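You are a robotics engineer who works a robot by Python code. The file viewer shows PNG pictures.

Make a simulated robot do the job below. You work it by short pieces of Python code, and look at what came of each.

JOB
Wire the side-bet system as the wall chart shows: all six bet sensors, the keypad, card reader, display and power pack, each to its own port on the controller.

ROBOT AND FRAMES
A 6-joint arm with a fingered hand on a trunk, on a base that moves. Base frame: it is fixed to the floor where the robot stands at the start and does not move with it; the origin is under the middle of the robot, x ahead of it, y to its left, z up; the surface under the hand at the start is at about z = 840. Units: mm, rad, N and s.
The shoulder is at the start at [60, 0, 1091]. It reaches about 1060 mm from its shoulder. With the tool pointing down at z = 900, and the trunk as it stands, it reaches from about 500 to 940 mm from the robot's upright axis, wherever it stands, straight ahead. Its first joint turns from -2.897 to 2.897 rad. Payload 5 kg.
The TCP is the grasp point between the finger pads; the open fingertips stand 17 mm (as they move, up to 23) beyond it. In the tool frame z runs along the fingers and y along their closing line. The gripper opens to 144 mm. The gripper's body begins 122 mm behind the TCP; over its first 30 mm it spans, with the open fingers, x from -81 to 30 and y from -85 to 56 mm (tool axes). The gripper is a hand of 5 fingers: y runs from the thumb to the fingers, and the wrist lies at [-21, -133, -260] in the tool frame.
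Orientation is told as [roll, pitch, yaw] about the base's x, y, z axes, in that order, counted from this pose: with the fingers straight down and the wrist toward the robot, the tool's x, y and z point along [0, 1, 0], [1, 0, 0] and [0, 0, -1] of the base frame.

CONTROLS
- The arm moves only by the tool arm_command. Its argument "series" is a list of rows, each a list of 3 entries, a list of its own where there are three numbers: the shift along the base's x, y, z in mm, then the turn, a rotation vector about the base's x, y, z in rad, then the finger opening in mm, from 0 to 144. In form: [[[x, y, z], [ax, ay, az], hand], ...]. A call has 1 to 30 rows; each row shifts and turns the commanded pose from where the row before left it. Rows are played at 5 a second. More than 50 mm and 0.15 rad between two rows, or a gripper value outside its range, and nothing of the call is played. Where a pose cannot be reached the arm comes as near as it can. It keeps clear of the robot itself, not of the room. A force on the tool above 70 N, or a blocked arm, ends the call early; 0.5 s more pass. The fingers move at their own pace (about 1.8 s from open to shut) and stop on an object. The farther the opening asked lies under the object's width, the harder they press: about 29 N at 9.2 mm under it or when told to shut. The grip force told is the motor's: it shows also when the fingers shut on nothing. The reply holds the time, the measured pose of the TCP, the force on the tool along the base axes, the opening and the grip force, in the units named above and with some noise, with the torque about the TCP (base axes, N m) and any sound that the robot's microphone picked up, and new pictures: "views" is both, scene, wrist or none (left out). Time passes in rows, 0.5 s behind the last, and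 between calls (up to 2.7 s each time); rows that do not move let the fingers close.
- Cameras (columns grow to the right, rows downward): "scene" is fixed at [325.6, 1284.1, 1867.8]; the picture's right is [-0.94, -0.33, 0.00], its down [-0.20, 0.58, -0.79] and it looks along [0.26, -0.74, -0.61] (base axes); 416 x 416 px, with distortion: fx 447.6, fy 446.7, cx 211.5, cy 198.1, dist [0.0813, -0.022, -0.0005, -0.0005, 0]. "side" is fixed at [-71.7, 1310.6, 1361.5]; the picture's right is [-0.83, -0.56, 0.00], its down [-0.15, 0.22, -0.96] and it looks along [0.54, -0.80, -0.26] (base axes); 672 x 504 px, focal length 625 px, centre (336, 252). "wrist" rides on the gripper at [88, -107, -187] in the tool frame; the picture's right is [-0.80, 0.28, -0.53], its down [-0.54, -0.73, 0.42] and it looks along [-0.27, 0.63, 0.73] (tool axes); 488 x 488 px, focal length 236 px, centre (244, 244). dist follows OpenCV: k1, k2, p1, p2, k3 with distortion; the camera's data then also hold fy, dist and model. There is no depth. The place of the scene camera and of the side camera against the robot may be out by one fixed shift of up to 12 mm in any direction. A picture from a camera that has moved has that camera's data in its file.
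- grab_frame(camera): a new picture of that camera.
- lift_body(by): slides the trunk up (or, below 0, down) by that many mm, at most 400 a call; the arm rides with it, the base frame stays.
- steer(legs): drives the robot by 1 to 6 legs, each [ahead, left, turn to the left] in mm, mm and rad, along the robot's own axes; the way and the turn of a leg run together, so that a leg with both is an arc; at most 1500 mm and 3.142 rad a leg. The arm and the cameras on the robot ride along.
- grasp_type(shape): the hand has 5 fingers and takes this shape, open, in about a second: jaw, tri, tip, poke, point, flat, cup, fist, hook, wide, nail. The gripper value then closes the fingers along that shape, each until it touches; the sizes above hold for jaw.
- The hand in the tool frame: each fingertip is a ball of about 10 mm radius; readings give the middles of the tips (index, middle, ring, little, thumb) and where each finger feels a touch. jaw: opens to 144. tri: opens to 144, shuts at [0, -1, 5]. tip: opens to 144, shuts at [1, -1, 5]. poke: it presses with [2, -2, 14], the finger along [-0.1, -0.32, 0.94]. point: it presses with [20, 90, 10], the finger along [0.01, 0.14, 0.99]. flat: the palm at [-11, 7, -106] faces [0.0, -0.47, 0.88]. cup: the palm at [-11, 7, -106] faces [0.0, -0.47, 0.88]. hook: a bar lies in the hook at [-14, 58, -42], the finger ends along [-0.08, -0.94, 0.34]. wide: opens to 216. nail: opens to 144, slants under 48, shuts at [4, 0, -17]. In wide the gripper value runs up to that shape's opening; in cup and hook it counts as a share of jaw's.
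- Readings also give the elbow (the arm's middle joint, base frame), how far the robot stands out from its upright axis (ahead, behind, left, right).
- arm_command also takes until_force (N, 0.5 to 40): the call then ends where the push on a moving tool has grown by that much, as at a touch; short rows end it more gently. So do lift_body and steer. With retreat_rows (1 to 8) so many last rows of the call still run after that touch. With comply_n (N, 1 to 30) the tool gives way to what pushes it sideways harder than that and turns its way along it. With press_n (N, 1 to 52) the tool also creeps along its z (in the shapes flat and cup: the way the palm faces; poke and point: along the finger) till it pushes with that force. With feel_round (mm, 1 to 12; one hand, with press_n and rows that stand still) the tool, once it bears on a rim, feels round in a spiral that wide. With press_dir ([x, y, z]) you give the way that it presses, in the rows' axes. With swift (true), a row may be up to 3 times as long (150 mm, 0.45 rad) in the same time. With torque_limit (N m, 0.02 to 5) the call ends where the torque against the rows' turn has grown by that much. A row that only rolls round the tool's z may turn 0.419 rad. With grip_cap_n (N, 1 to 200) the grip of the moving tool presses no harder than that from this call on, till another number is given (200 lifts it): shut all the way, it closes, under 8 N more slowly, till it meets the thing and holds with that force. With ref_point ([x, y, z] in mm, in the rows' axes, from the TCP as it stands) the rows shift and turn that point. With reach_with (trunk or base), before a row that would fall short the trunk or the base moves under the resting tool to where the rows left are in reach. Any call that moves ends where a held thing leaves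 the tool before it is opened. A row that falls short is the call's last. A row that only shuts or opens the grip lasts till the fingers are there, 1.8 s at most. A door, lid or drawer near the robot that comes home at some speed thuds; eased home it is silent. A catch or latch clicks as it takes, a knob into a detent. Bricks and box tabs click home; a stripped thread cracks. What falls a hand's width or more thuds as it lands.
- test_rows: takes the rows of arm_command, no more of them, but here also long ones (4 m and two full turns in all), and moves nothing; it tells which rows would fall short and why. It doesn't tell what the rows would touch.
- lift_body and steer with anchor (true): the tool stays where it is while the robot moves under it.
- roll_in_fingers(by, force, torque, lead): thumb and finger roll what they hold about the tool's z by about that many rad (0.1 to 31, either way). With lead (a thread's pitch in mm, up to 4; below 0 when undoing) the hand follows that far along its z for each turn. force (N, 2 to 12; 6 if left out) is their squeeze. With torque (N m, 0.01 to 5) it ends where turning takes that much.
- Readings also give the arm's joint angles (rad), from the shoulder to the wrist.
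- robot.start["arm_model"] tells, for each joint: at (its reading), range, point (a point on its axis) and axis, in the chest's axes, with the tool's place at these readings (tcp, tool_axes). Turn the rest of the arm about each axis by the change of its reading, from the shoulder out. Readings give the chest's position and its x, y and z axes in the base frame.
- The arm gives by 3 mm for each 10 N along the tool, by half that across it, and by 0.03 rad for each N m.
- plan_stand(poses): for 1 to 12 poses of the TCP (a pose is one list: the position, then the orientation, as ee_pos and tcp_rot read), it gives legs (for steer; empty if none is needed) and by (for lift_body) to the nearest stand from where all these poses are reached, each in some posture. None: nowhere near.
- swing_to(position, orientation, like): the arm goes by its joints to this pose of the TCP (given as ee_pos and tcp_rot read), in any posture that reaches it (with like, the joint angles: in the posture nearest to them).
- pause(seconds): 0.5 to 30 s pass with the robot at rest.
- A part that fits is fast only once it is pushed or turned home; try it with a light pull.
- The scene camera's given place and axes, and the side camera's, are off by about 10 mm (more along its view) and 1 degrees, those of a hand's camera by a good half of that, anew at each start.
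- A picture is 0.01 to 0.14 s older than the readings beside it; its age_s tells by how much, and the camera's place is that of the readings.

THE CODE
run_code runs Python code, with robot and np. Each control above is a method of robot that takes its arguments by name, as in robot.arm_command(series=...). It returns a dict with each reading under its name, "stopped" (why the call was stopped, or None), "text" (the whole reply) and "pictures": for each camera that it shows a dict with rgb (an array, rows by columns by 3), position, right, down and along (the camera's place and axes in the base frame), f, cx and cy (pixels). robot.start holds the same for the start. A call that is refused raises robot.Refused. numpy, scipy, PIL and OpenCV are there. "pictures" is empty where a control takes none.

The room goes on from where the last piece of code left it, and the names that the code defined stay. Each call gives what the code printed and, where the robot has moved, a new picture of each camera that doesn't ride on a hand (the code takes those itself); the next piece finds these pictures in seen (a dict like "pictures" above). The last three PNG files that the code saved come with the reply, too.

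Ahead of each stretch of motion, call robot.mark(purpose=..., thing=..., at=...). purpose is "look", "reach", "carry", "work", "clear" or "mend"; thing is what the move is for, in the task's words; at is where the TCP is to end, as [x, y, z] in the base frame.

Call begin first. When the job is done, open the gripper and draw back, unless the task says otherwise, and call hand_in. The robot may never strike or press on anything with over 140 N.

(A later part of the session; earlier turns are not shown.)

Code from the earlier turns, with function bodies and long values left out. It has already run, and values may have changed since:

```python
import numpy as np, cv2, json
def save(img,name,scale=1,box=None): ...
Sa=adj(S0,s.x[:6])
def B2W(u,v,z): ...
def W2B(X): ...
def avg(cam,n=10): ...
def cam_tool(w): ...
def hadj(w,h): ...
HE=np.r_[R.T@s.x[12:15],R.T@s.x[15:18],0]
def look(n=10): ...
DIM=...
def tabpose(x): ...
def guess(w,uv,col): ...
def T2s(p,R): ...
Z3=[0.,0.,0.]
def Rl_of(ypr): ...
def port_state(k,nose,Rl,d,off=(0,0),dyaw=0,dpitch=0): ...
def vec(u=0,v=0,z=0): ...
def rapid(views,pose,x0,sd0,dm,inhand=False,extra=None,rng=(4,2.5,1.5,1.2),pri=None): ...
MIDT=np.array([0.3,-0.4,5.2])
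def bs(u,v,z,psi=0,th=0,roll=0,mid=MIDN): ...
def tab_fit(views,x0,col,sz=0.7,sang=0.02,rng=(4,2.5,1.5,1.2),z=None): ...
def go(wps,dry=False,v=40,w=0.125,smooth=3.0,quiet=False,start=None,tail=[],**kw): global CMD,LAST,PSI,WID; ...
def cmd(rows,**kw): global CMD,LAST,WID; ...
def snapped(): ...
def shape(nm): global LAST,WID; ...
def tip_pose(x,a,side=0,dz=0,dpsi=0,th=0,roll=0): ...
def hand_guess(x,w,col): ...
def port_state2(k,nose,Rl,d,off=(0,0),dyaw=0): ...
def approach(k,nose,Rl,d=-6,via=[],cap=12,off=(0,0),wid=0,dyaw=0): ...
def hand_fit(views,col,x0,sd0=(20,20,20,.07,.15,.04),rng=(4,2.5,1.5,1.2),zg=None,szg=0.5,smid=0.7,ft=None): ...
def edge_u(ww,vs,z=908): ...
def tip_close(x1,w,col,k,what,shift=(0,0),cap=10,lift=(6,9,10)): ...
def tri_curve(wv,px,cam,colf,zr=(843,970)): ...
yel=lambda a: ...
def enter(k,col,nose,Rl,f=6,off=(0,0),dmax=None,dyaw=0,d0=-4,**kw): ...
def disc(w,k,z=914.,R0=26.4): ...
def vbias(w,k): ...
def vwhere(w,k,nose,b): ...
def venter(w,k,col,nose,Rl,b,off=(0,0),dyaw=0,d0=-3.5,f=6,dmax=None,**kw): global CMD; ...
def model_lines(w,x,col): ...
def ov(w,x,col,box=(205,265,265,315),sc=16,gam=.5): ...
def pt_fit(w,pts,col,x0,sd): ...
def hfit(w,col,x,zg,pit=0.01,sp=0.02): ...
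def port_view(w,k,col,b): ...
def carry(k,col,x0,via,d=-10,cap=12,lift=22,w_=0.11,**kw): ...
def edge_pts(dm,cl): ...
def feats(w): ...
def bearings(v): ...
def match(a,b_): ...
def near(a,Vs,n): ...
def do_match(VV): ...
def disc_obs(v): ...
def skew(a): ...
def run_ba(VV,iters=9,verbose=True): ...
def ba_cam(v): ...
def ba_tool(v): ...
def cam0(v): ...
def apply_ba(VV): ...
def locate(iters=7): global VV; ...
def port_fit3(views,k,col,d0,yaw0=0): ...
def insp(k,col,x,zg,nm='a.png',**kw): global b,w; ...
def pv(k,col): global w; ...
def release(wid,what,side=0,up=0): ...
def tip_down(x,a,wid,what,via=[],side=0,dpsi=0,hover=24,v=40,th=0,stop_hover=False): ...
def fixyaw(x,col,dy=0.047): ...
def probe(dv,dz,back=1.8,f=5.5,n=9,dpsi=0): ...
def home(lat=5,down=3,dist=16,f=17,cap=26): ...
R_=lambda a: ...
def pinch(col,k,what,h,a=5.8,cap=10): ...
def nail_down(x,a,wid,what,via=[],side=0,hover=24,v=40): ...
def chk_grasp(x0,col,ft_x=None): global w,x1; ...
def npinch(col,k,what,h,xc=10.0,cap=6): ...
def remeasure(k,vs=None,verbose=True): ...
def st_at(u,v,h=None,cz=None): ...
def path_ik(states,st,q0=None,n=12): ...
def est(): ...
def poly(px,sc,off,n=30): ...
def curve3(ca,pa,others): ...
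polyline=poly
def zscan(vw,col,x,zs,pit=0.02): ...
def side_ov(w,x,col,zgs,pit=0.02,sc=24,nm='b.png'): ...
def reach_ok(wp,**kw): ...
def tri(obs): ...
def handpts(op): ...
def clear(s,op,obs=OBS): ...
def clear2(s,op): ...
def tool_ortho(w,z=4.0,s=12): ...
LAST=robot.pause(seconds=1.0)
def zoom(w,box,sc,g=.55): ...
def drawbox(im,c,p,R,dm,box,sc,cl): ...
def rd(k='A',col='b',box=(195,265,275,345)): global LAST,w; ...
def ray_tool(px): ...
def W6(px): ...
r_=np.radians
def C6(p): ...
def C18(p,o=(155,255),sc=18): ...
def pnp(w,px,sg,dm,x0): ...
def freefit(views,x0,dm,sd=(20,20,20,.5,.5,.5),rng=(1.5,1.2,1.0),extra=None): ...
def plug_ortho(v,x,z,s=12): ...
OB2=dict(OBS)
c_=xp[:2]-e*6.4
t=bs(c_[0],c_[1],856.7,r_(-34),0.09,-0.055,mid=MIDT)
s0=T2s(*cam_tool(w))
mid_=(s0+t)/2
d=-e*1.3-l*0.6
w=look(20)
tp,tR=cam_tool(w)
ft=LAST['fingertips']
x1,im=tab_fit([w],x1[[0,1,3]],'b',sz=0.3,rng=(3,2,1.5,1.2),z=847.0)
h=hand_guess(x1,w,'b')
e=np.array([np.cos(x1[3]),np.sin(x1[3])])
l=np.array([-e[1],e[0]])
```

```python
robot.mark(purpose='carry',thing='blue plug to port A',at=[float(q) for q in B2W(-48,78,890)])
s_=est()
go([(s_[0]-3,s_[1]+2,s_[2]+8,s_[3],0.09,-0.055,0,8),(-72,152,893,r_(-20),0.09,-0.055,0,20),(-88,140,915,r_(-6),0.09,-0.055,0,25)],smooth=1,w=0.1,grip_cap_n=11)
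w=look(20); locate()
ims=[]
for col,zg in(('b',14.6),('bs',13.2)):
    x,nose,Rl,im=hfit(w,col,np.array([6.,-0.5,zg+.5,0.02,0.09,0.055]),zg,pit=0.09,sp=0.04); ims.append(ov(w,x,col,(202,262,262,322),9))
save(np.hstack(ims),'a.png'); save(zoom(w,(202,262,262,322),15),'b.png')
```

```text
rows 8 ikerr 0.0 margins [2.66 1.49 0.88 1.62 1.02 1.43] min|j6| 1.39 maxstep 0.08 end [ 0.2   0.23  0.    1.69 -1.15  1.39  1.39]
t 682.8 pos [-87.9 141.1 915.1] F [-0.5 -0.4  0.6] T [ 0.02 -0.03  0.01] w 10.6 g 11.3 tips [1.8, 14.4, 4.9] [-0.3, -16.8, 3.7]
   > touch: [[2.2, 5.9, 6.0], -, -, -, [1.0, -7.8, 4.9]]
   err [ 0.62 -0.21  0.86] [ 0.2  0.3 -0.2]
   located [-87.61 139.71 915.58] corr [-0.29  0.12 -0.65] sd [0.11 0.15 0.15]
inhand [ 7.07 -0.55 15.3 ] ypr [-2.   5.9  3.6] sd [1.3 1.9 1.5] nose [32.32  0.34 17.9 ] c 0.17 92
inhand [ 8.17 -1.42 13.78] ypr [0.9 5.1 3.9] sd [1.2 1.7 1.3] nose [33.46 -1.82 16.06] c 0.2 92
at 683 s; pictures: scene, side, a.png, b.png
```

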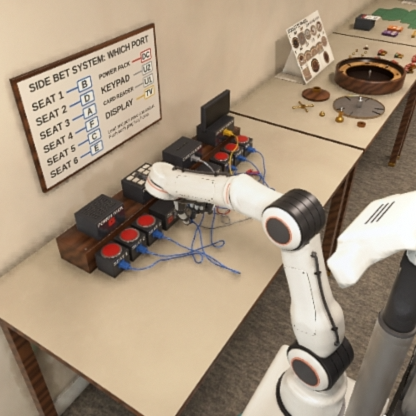

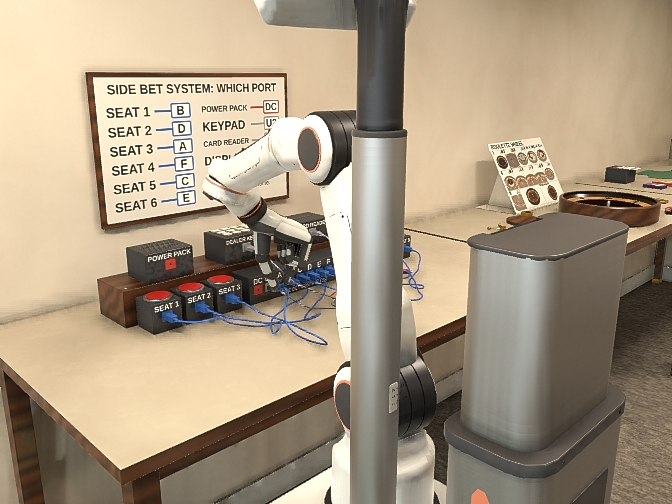

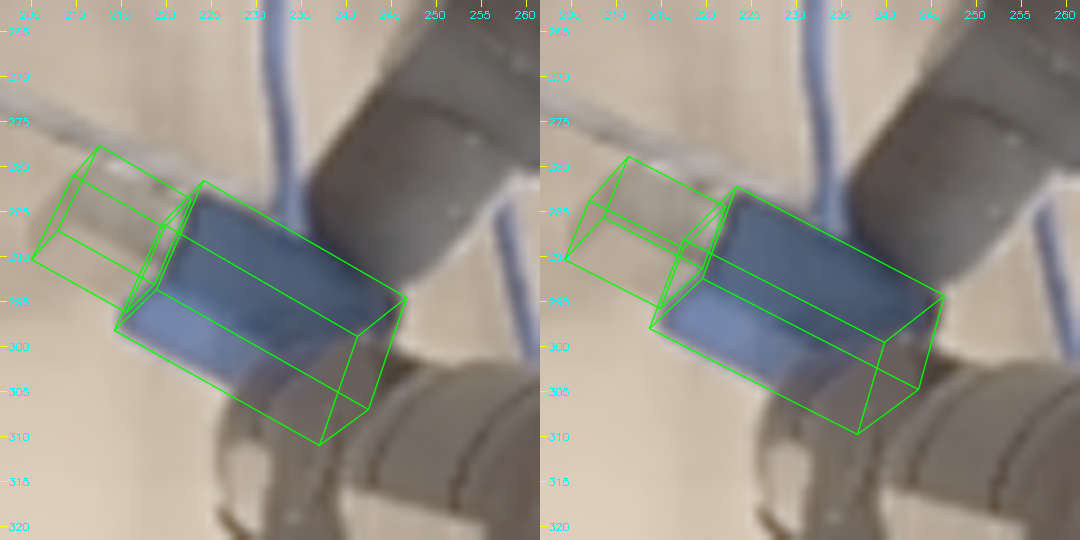

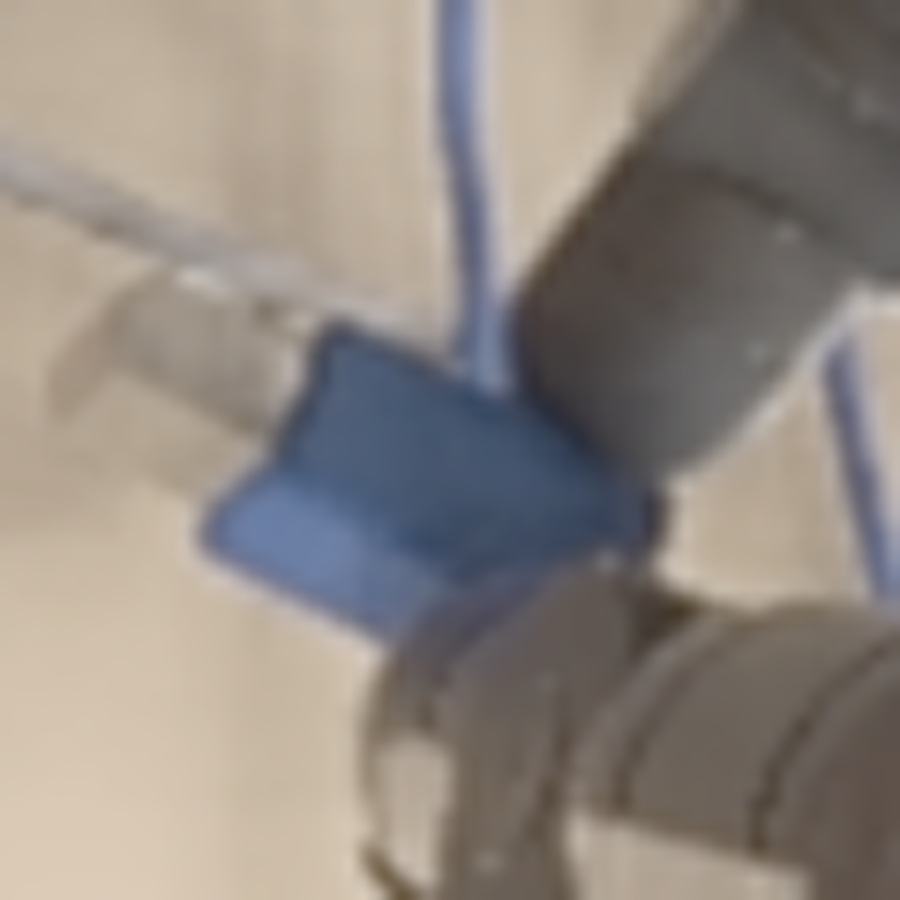

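```python
robot.mark(purpose='mend',thing='tip the blue plug flat',at=[float(q) for q in B2W(-64,148,862)])
go([(-74,147,895,0,0.09,-0.055,0,20),(-64,148,872,0,0.09,-0.055,0,14),(-64,148,865,0,0.09,-0.055,0,6)],smooth=1,quiet=True)
cmd([[vec(0,0,-1.2),Z3,0.]]*6,until_force=2)
w=look(); locate()
```

```text
t 684.3 pos [-64.1 148.7 865.3] F [-0.3  0.9 -0.3] T [0.01 0.03 0.01] w 10.6 g 11.3 tips [1.8, 14.4, 4.9] [-0.3, -16.8, 3.7]
   > touch: [[1.5, 5.2, 6.1], -, -, -, [1.0, -8.2, 5.5]]
   err [ 0.59 -0.05  0.63] [ 0.1 -0.2 -0.3]
t 686.1 pos [-63.8 149.5 860.1] F [0.1 0.2 0.2] T [-0.03  0.03 -0.02] w 11.5 g 10.5 tips [1.8, 14.4, 4.9] [0.2, -15.8, 3.8]
   > touch: [[2.4, 6.0, 4.9], -, -, -, [0.4, -8.7, 4.5]]
   > stopped in row 6: the force on the tool changed by as much as was asked; the commanded pose now lies on the row's line, as far along as the tool got
   located [-63.53 148.17 861.21] corr [0.27 0.17 0.38] sd [0.1  0.12 0.11]
at 686 s; pictures: scene, side
```

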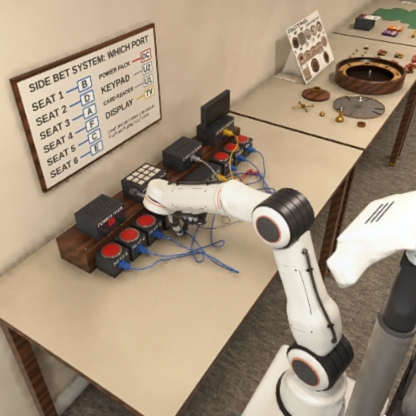

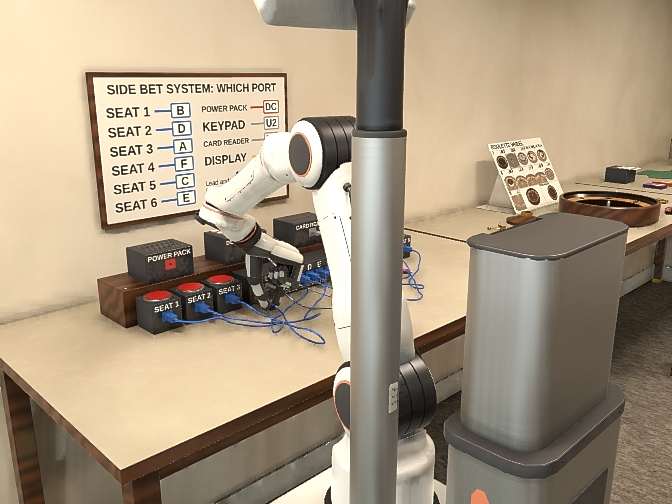

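```python
cmd([[Z3,Z3,14.]],grip_cap_n=10)
w=look(); ft=LAST['fingertips']; gap=ft[0][1]-14.4; print('gap',gap); save(zoom(w,(195,255,275,335),8),'c.png')
rows=[[vec(2.5,gap*.4,0),Z3,14.],[vec(2.5,gap*.6,0.3),Z3,14.]]+[[vec(0,a_,b_),Z3,14.] for a_,b_ in[(1.5,1.5),(1.7,1.4),(1.8,1.2),(2,0.9),(2,0.6),(2,0.3),(2.3,0),(2.3,0),(2.3,0),(1.6,-0.4),(1.5,-0.5)]]
cmd(rows,until_force=4)
w=look(); locate(); S_=avg('side',30); save(zoom(S_,(235,275,285,320),18,.6),'b.png'); save(zoom(w,(190,245,280,335),10,.6),'a.png')
```

```text
t 686.7 pos [-63.6 149.4 860.2] F [-0.1 -0.1  0.4] T [-0.06  0.02  0.  ] w 13.4 g 0.0 tips [1.6, 15.7, 5.7] [1.0, -18.1, 4.3]
   > mean force: [0.13, -0.28, 0.21]
   > touch: [[2.2, 5.7, 5.5], -, -, -, [2.1, -7.9, 5.1]]
gap 1.299999999999999
t 689.6 pos [-60.  172.  866.9] F [-0.   1.1  0.7] T [ 0.05  0.   -0.01] w 12.6 g 0.0 tips [0.9, 17.7, 6.6] [-0.2, -18.1, 4.7]
   located [-59.27 170.18 866.69] corr [ 0.73 -0.34 -1.45] sd [0.1  0.14 0.12]
at 690 s; pictures: scene, side, c.png, b.png, a.png
```

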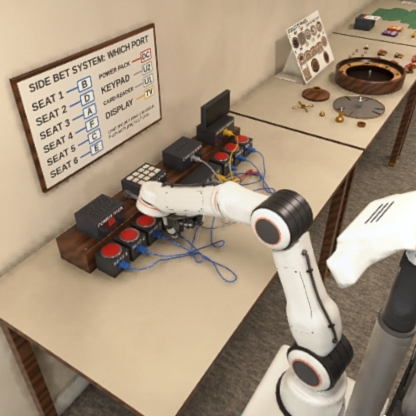

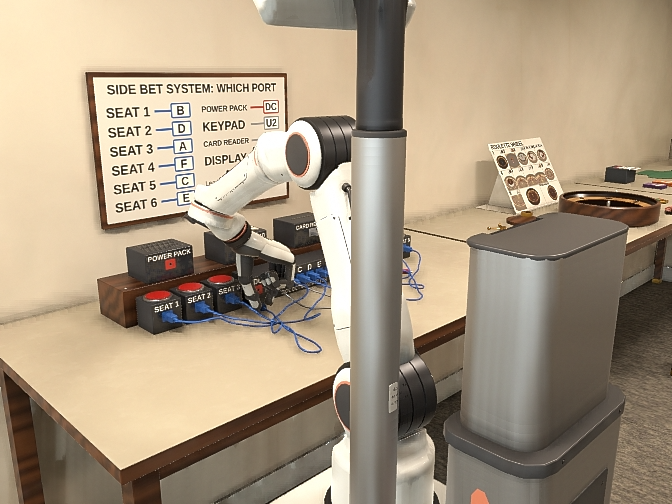

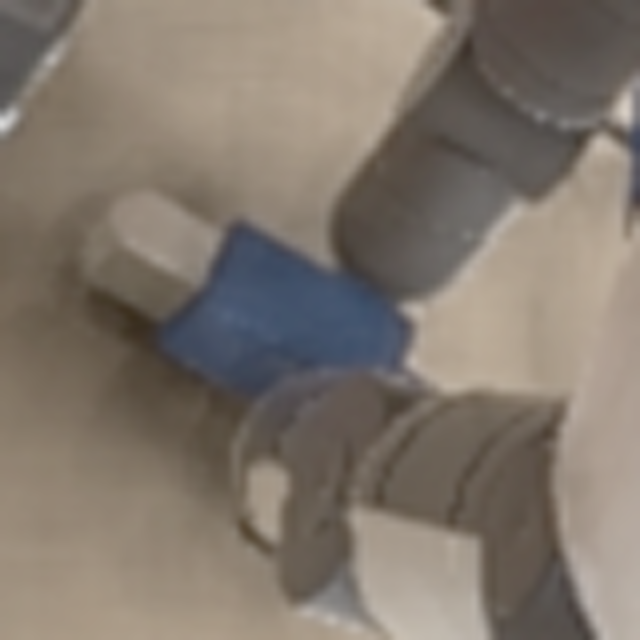

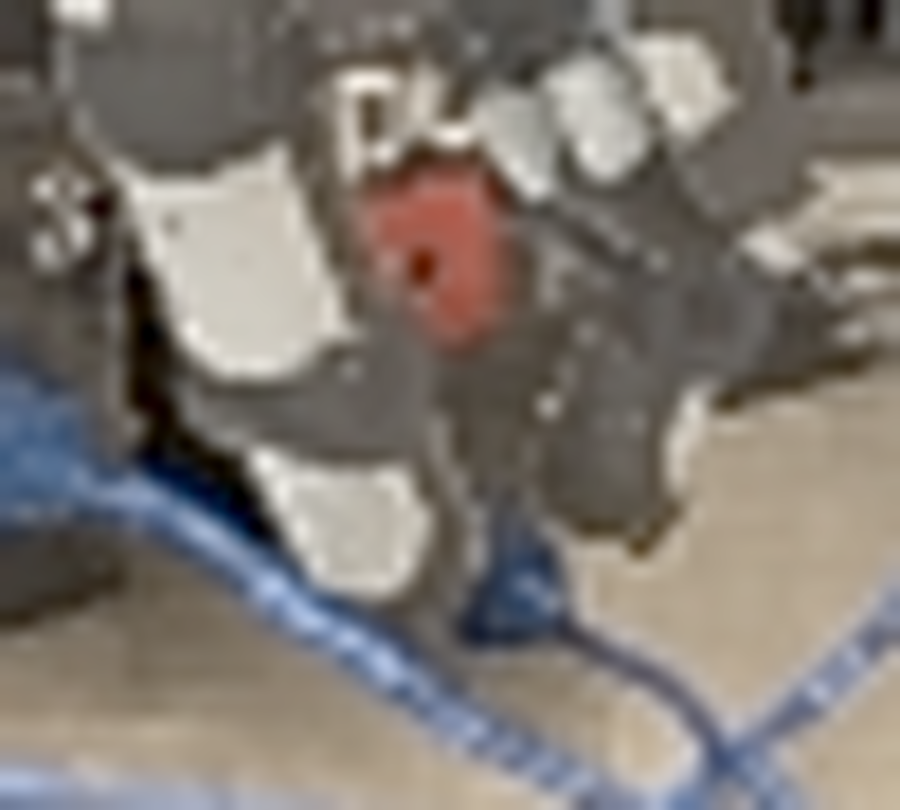

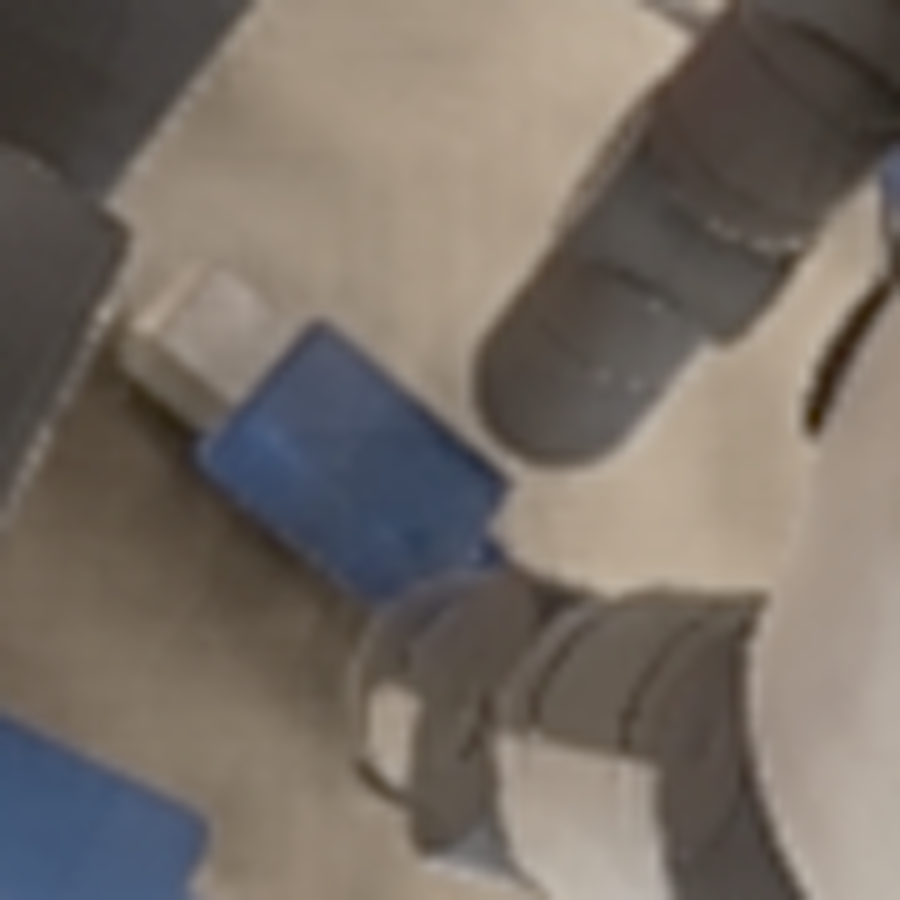

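```python
w=look(25); locate(); g=guess(w,(225,292),'b')
x1=np.r_[g[0],g[1],847,np.radians(-14),0,0]
x1,sd,im,c,n=rapid([w],lambda y,w=None:tabpose(y),x1,np.array([20,20,.4,1,.05,.08]),DIM['b'],False,None,(4,2.5,1.5,1.2)); print(x1[:3],np.degrees(x1[3:]).round(1),round(c,2),n)
save(im,'b.png')
e=np.array([np.cos(x1[3]),np.sin(x1[3])]); l=np.array([-e[1],e[0]]); c_=x1[:2]-e*6.4+l*0.5
t=bs(c_[0],c_[1],856.6,x1[3],0.03,-0.055,mid=MIDT); print(t[:3],clear(t,16,OB2))
```

```text
located [-59.3  170.22 866.73] corr [ 0.71 -0.3  -1.4 ] sd [0.1  0.12 0.11]
[-45.1  165.2  847.25] [-12.9   0.7   2.6] 0.3 97
[-51.7 167.1 861.8] {'shelf': 92.2, 'S1': 113.2, 'PP': 104.3, 'S3': 20.5, 'ctl': 31.6, 'U1': 11.5, 'S3p': 3.2, 'KPp': 76.7}
at 690 s; pictures: b.png
```

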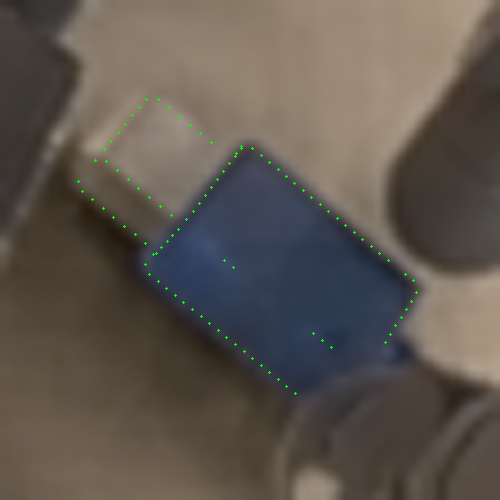

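```python
robot.mark(purpose='mend',thing='blue plug for port A (higher grip)',at=[float(q) for q in B2W(*t[:3])])
s0=T2s(*cam_tool(w)); mid_=(s0+t)/2; mid_[2]=866.5; t[2]+=0.4
go([(*mid_,18,6),(*t,18,4)],start=s0,smooth=1,quiet=True,w=0.06,until_force=3)
def balls():
    global w,x1,e,l,h
    w=look(20); locate(); tp,tR=cam_tool(w); ft=LAST['fingertips']
    x1,im=tab_fit([w],x1[[0,1,3]],'b',sz=0.3,rng=(3,2,1.5,1.2),z=847.0); h=hand_guess(x1,w,'b'); e=np.array([np.cos(x1[3]),np.sin(x1[3])]); l=np.array([-e[1],e[0]])
    for f_ in(ft[0],ft[4]): b_=W2B(tp+tR@np.array(f_)); print('ball a,left,z',round((b_[:2]-x1[:2])@e+13.4,1),round((b_[:2]-x1[:2])@l,1),round(b_[2],1))
    print(h[:3],np.degrees(h[3:]),np.degrees(T2s(tp,tR)[3:])); save(np.hstack([im,cv2.resize(zoom(w,(195,255,275,335),6),(500,500))]),'a.png')
balls()
```

```text
t 690.9 pos [-52.3 169.3 861.4] F [ 0.4 -0.2 -0.2] T [ 0.    0.03 -0.03] w 16.5 g 0.0 tips [0.6, 17.7, 6.2] [0.3, -20.3, 4.2]
   err [ 0.06  1.22 -0.69] [ 0.1 -0.2  0.1]
   located [-51.18 167.63 861.85] corr [ 0.3  -0.79  0.62] sd [0.09 0.12 0.11]
b table [-46.45 164.3  847.01] psi -11.3 p/r [0. 0.] sd [0.36 0.27 0.3 ] c 0.04 29
ball a,left,z 8.4 -15.7 856.6
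ball a,left,z 9.0 22.4 856.6
[ 4.95  1.41 15.08] [1.52 1.52 3.08] [-12.81   1.57  -3.01]
at 691 s; pictures: scene, side, a.png
```

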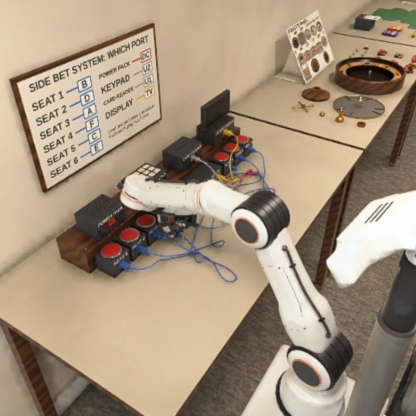

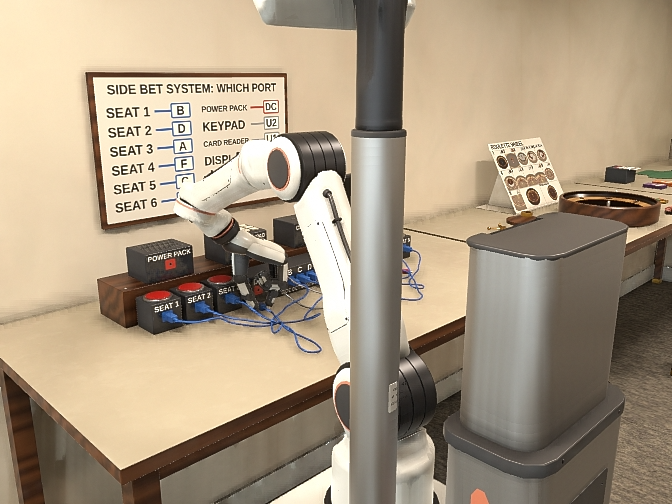

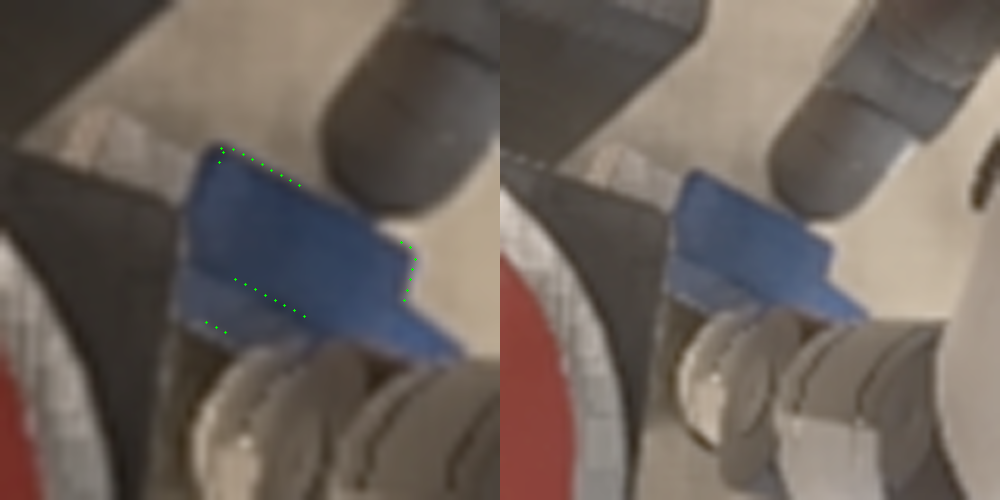

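```python
d=-e*1.3-l*2.5
cmd([[vec(d[0],d[1],0.2),Z3,18.],[Z3,Z3,18.],[Z3,Z3,0.]],grip_cap_n=11)
balls()
```

```text
t 692.5 pos [-54.4 167.  862.9] F [ 0.3  1.2 -0.5] T [-0.01 -0.02  0.01] w 10.0 g 10.8 tips [0.8, 14.9, 5.9] [0.2, -15.2, 4.4]
   > mean force: [0.06, 0.06, 0.04]
   > touch: [[1.0, 7.5, 7.3], -, -, -, [0.7, -7.3, 6.0]]
   located [-53.42 164.77 861.98] corr [0.65 0.12 0.01] sd [0.09 0.13 0.11]
b table [-46.1  163.04 847.01] psi -12.9 p/r [-0.   0.1] sd [0.51 0.4  0.3 ] c 0.06 25
ball a,left,z 6.9 -15.1 856.9
ball a,left,z 6.1 15.0 856.8
[ 7.11 -0.71 15.15] [-0.22  1.53  3.12] [-12.72   1.53  -3.01]
at 693 s; pictures: scene, side, a.png
```

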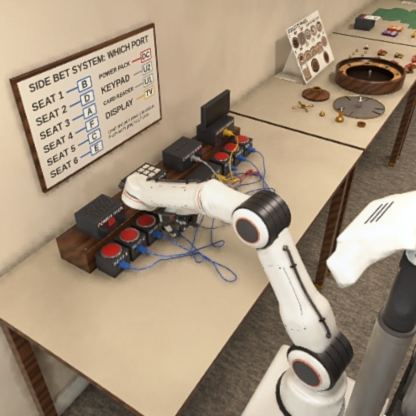

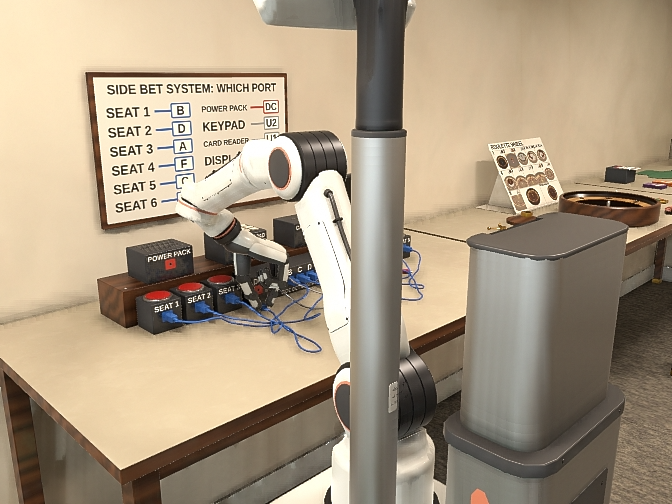

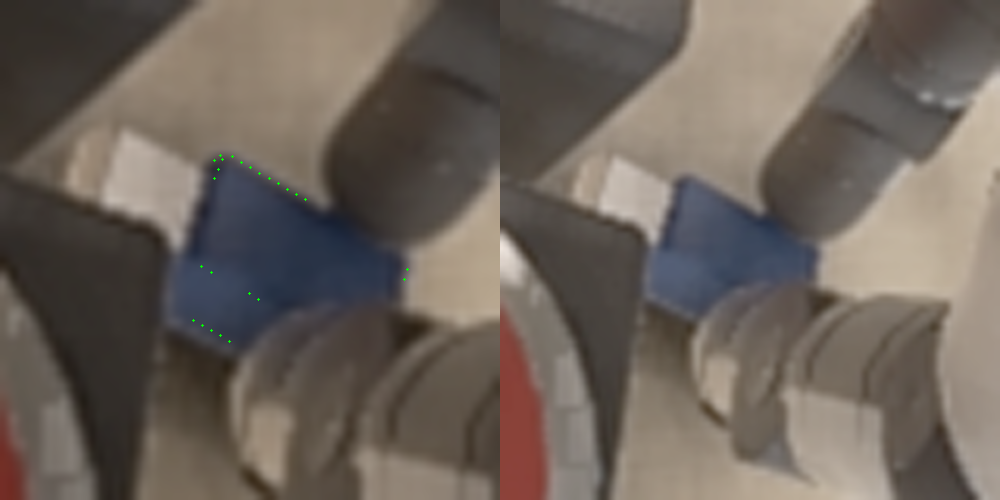

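```python
x=np.array([7.4,-0.3,14.5,0.0,0.027,0.055]); Rl=Rl_of(x[3:]); nose=x[:3]+Rl[:,0]*25.4
E=port_state('A',nose,Rl,-8,(0.4,0.4)); a3=E[3:]; print(E[:3],np.degrees(a3)); s_=est()
robot.mark(purpose='carry',thing='blue plug to port A',at=[float(q) for q in B2W(*E[:3])])
go([(s_[0]-2,s_[1],s_[2]+9,*s_[3:],0,8),(-72,158,896,s_[3]*.7,a3[1],a3[2],0,25),(-92,125,924,s_[3]*.2,a3[1],a3[2],0,30),(-90,68,929,*a3,0,30),(-58,56,928,*a3,0,25),(-49,59,912,*a3,0,14),(-49,66,901,*a3,0,9),(-49,76,894,*a3,0,8),(*E,0,6)],smooth=2,grip_cap_n=11)
x,nose,Rl=insp('A','b',x,14.3,pit=0.027)
save(zoom(w,(190,255,280,345),10),'b.png')
```

```text
[-48.73  78.73 890.15] [-0.    1.55 -3.15]
rows 15 ikerr 0.0 margins [2.52 1.62 0.94 1.67 1.3  1.55] min|j6| 1.3 maxstep 0.07 end [ 0.3   0.4   0.    1.51 -1.12  1.3   1.23]
t 694.0 pos [-74.3 152.6 899.1] F [0.6 0.3 0.4] T [-0.04  0.   -0.01] w 0.2 g 6.1 tips [1.4, 9.3, 5.7] [0.8, -9.0, 4.5]
   > stopped in row 6: the held thing left the tool; the commanded pose is now the measured one
   located [-74.26 150.24 899.25] corr [ 0.75 -0.28  0.31] sd [0.09 0.11 0.11]
inhand [ 6.   -3.81 14.46] ypr [-11.2   1.5   3.4] sd [5.9 1.1 1.7] nose [30.9   1.14 15.13] c 0.13 14
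   nose [-35.93  66.17   9.69] plug ypr [-19.   -0.8   0.4] hand [-7.8  1.7 -3.4]
at 694 s; pictures: scene, side, a.png, b.png
```

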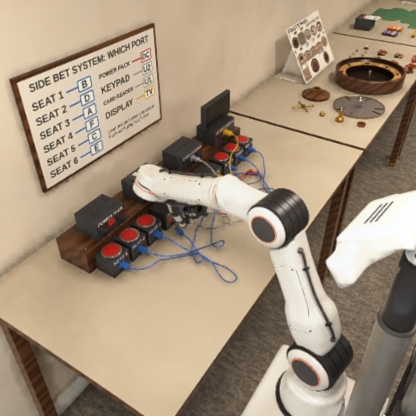

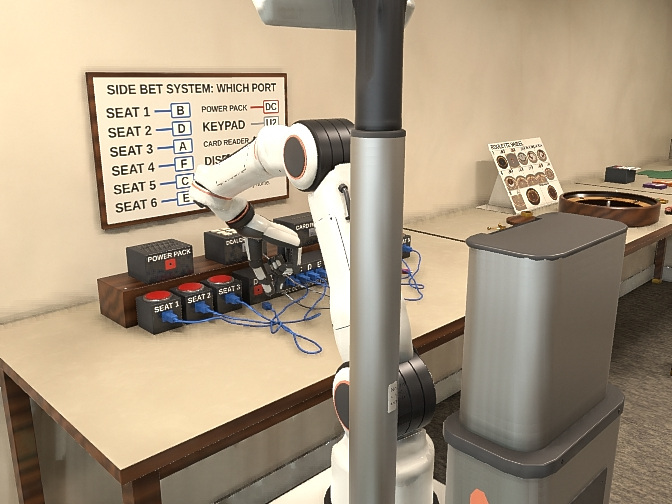

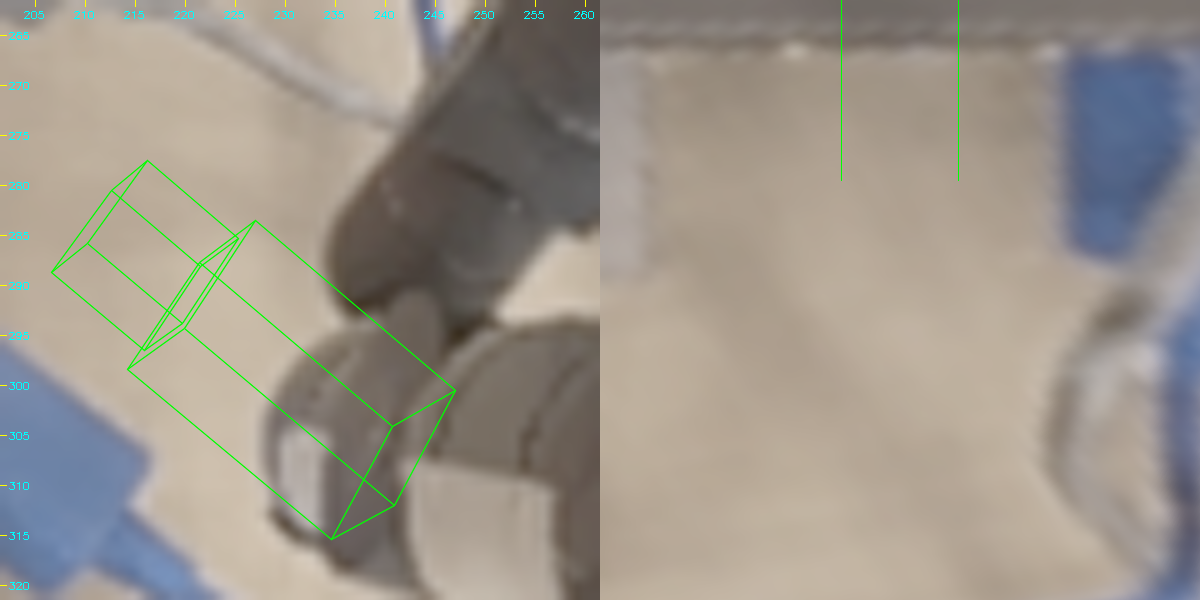

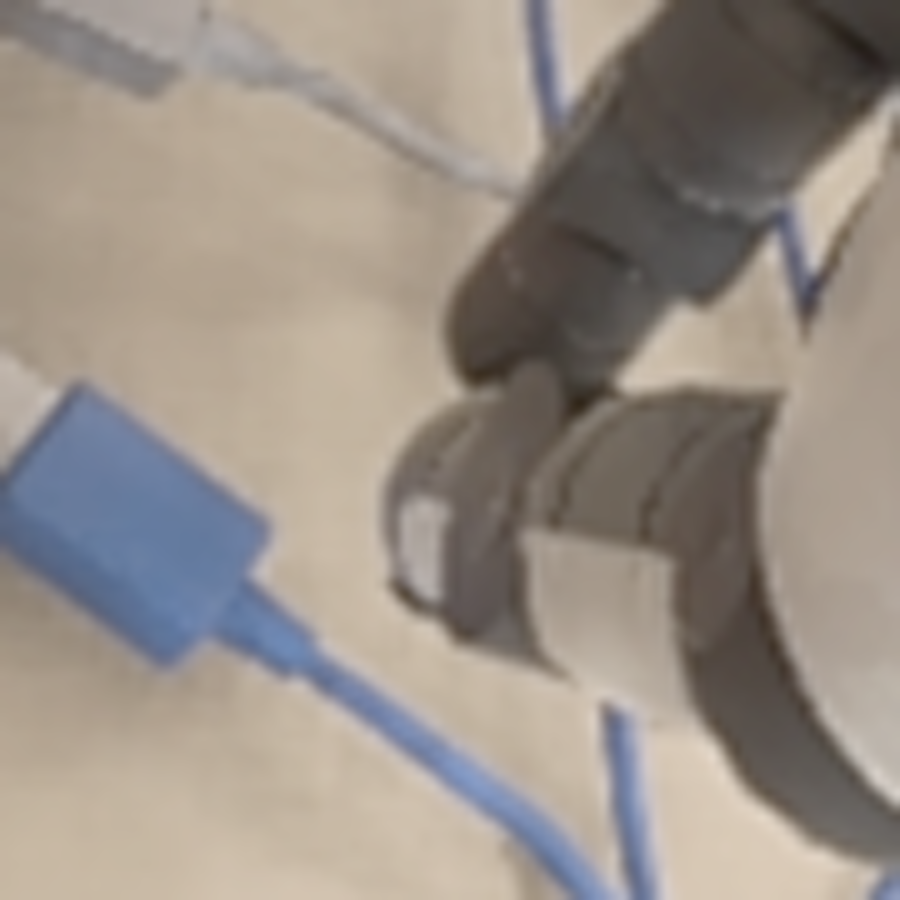

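```python
w=look(25); locate(); g=guess(w,(203,307),'b')
x1=np.r_[g[0],g[1],847,np.radians(-16),0,0]
x1,sd,im,c,n=rapid([w],lambda y,w=None:tabpose(y),x1,np.array([20,20,.4,1,.05,.08]),DIM['b'],False,None,(4,2.5,1.5,1.2)); print(x1[:3],np.degrees(x1[3:]).round(1),round(c,2),n)
save(im,'b.png')
e=np.array([np.cos(x1[3]),np.sin(x1[3])]); l=np.array([-e[1],e[0]]); c_=x1[:2]-e*7.4
for dps in(0,0.05):
    t=bs(c_[0],c_[1],855.0,x1[3]+dps,0.03,-0.04,mid=MIDT); print(t[:3],clear(t,17,OB2))
```

```text
located [-74.26 150.22 899.26] corr [ 0.75 -0.3   0.31] sd [0.09 0.11 0.1 ]
[-52.86 153.95 847.07] [-18.3   2.    6.2] 0.23 102
[-60.38 156.24 860.2 ] {'shelf': 95.6, 'S1': 126.5, 'PP': 112.9, 'S3': 24.8, 'ctl': 34.3, 'U1': 12.2, 'S3p': 13.1, 'KPp': 89.7}
[-60.38 156.22 860.2 ] {'shelf': 98.4, 'S1': 126.6, 'PP': 115.2, 'S3': 27.1, 'ctl': 35.6, 'U1': 10.8, 'S3p': 12.9, 'KPp': 87.6}
at 694 s; pictures: b.png
```

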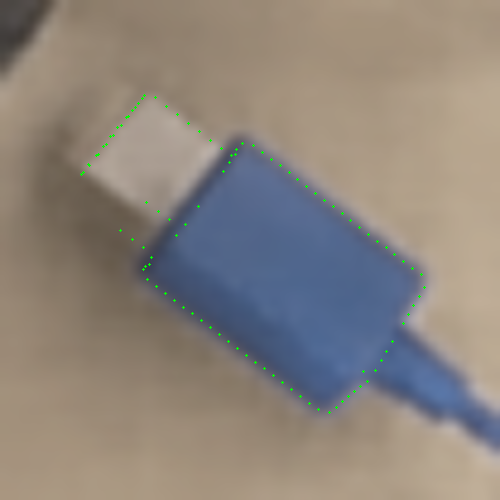

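```python
save(zoom(w,(177,282,227,332),18,.7),'a.png')
S_=avg('side',30); save(zoom(S_,(245,285,295,325),18,.6),'b.png')
for r0 in(-0.2,-0.1,0,0.1):
    y,sd,im,c,n=rapid([w],lambda y,w=None:tabpose(y),np.r_[x1[:2]+[1,1.5],850,x1[3],0,r0],np.array([20,20,6,1,.2,.3]),DIM['b'],False,None,(2,1.5,1.2)); print(y[:3],np.degrees(y[3:]).round(1),round(c,2),n)
```

```text
[-49.4  157.83 856.33] [-19.3   5.5   0.5] 0.06 110
[-49.39 157.84 856.35] [-19.3   5.5   0.6] 0.06 109
[-49.44 157.79 856.24] [-19.4   5.6   0.9] 0.06 108
[-49.52 157.7  856.02] [-19.5   5.8   1.5] 0.06 105
at 694 s; pictures: a.png, b.png
```

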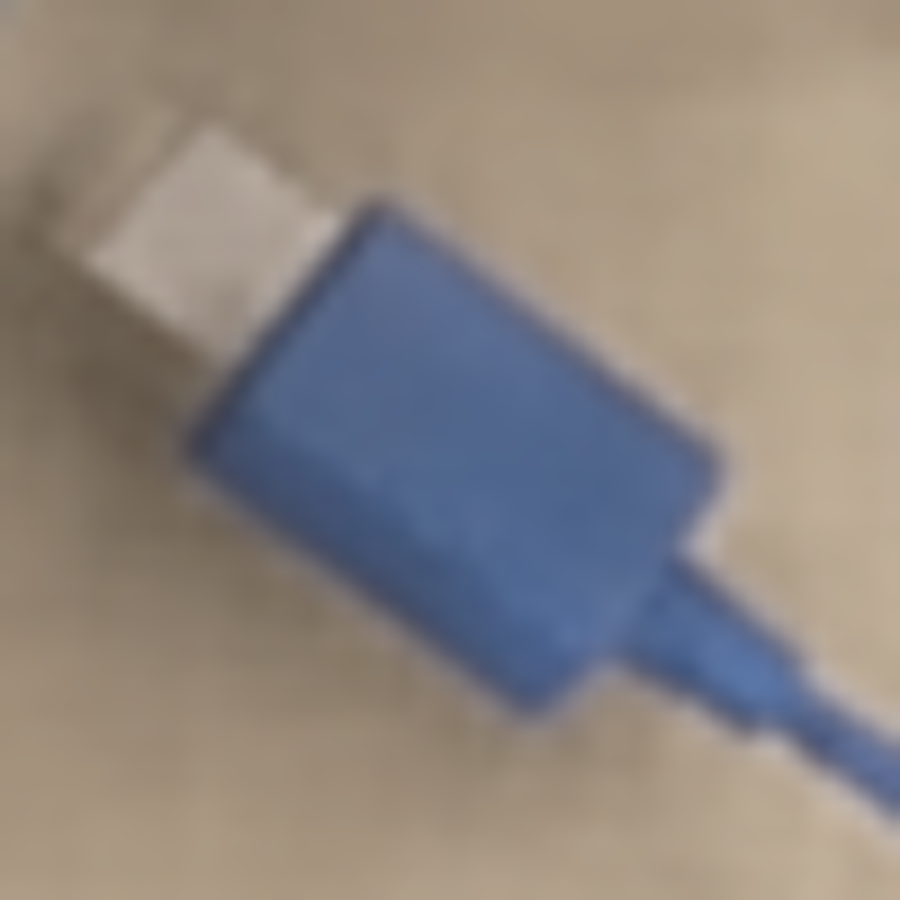

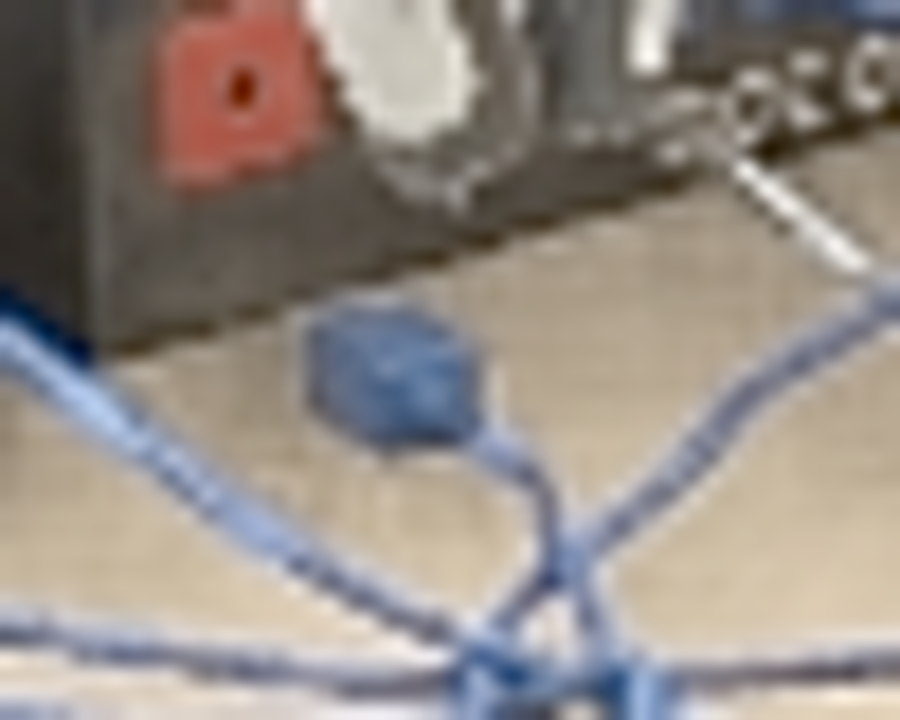

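```python
s_c=dict(Sa); s_c['rgb']=S_['rgb']; cw=hadj(w,HE)
box=(250,292,285,320); im0=zoom(S_,box,22,.6); ims=[]
for z in(847.5,850,852.5):
    y,sd,im,c,n=rapid([w],lambda y,w=None:tabpose(y),np.r_[x1[:2]+[1,1.5],z,x1[3],0.1,0],np.array([20,20,.01,1,.2,.3]),DIM['b'],False,None,(2,1.5,1.2)); print(y[:3],np.degrees(y[3:]).round(1),round(c,2),n)
    p,R=tabpose(y); im=im0.copy(); drawbox(im,s_c,p,R,DIM['b'],box,22,(0,255,0)); ims.append(im[:,130:620])
save(np.hstack(ims),'a.png')
print('cord'); curve3(cw,np.array([(212,316),(219,320),(224,324),(235,333),(243,338),(250,344.)]),[(s_c,polyline([(410,385),(470,430),(540,480),(555,550),(590,630),(610,700)],18,np.array([245,285])))])
```

```text
[-52.46 154.03 847.5 ] [-16.5  -1.1  10. ] 0.23 101
[-51.69 155.08 850.  ] [-21.7   9.2  10.6] 0.25 92
[-50.63 156.13 852.5 ] [-20.1   6.7   6.8] 0.08 91
cord
[-64. 162. 853.] [0.4]
[-73. 163. 853.] [0.1]
[-79. 166. 854.] [0.]
[-100.  166.  842.] [0.]
[-105.  172.  852.] [0.]
[-112.  178.  858.] [0.]
at 694 s; pictures: a.png
```

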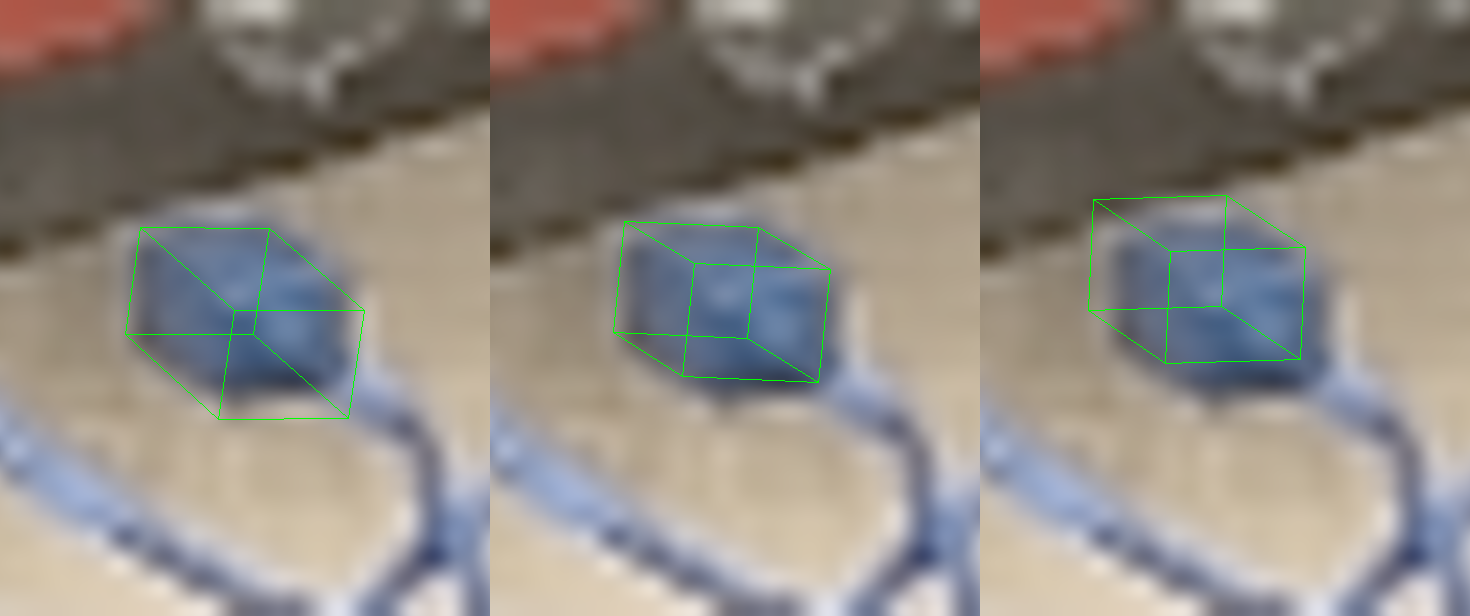

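```python
xc=np.array([-52.0,154.7]); ps=r_(-19.3); e=np.array([np.cos(ps),np.sin(ps)]); l=np.array([-e[1],e[0]]); c_=xc-e*21.0
t=bs(c_[0],c_[1],855.0,ps,0.0,-0.03,mid=MIDT); print(t[:3],clear(t,16,OB2))
robot.mark(purpose='mend',thing='blue plug for port A (by its strain relief)',at=[float(q) for q in B2W(*t[:3])])
up=t.copy(); up[2]+=20
go([(*up,16,15),(*t,16,8)],smooth=1,quiet=True,grip_cap_n=10)
w=look(20); locate(); tp,tR=cam_tool(w); ft=LAST['fingertips']
y,sd,im,c,n=rapid([w],lambda y,w=None:tabpose(y),np.r_[xc,849.2,ps,0.11,0.05],np.array([20,20,.3,1,.06,.1]),DIM['b'],False,None,(3,2,1.5,1.2)); print(y[:3],np.degrees(y[3:]).round(1),round(c,2),n)
e=np.array([np.cos(y[3]),np.sin(y[3])]); l=np.array([-e[1],e[0]])
for f_ in(ft[0],ft[4]): b_=W2B(tp+tR@np.array(f_)); print('ball a,left,z',round((b_[:2]-y[:2])@e+13.4,1),round((b_[:2]-y[:2])@l,1),round(b_[2],1))
save(np.hstack([im,cv2.resize(zoom(w,(185,250,265,330),6),(500,500))]),'a.png')
```

```text
[-72.18 161.51 860.21] {'shelf': 104.5, 'S1': 125.9, 'PP': 119.5, 'S3': 34.4, 'ctl': 45.8, 'U1': 24.9, 'S3p': 13.0, 'KPp': 100.0}
t 695.7 pos [-73.2 161.3 859.3] F [-0.4 -1.  -0.7] T [-0.01 -0.03  0.  ] w 15.3 g 0.0 tips [0.8, 16.5, 5.5] [0.6, -18.5, 4.0]
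   err [-0.63 -1.28 -0.  ] [-0.  -0.1 -0. ]
   located [-72.67 160.34 860.05] corr [ 0.31  0.03 -0.67] sd [0.08 0.11 0.1 ]
[-51.76 154.72 849.32] [-20.6   7.9   5. ] 0.24 96
ball a,left,z -7.0 -18.7 855.1
ball a,left,z -8.0 16.3 855.5
at 696 s; pictures: scene, side, a.png
```

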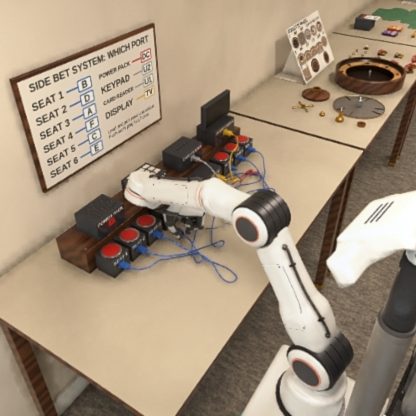

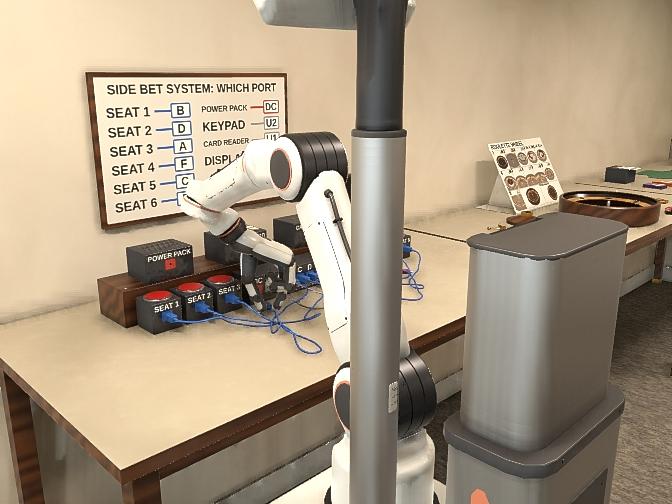

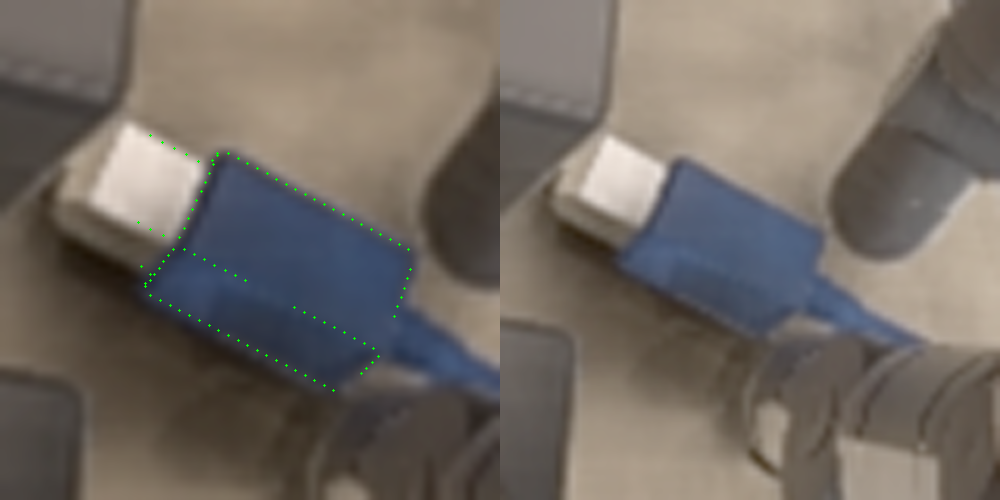

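```python
d=l*1.7
cmd([[vec(d[0],d[1],0),Z3,16.],[Z3,Z3,16.],[Z3,Z3,0.]],press_n=2.5,grip_cap_n=10)
w=look(20); locate(); save(zoom(w,(185,250,265,330),11),'a.png')
```

```text
t 697.8 pos [-73.  164.  857.8] F [-0.6  1.5  2.2] T [ 0.07  0.01 -0.02] w 0.2 g 9.8 tips [1.7, 9.3, 5.9] [0.2, -10.9, 3.3]
   > mean force: [0.25, 0.67, 1.7]
   > touch: [[2.6, 4.1, 8.1], -, -, -, [2.9, -7.5, 11.0]]
   located [-71.47 162.35 858.38] corr [ 0.55 -0.41 -0.28] sd [0.08 0.13 0.11]
at 698 s; pictures: scene, side, a.png
```

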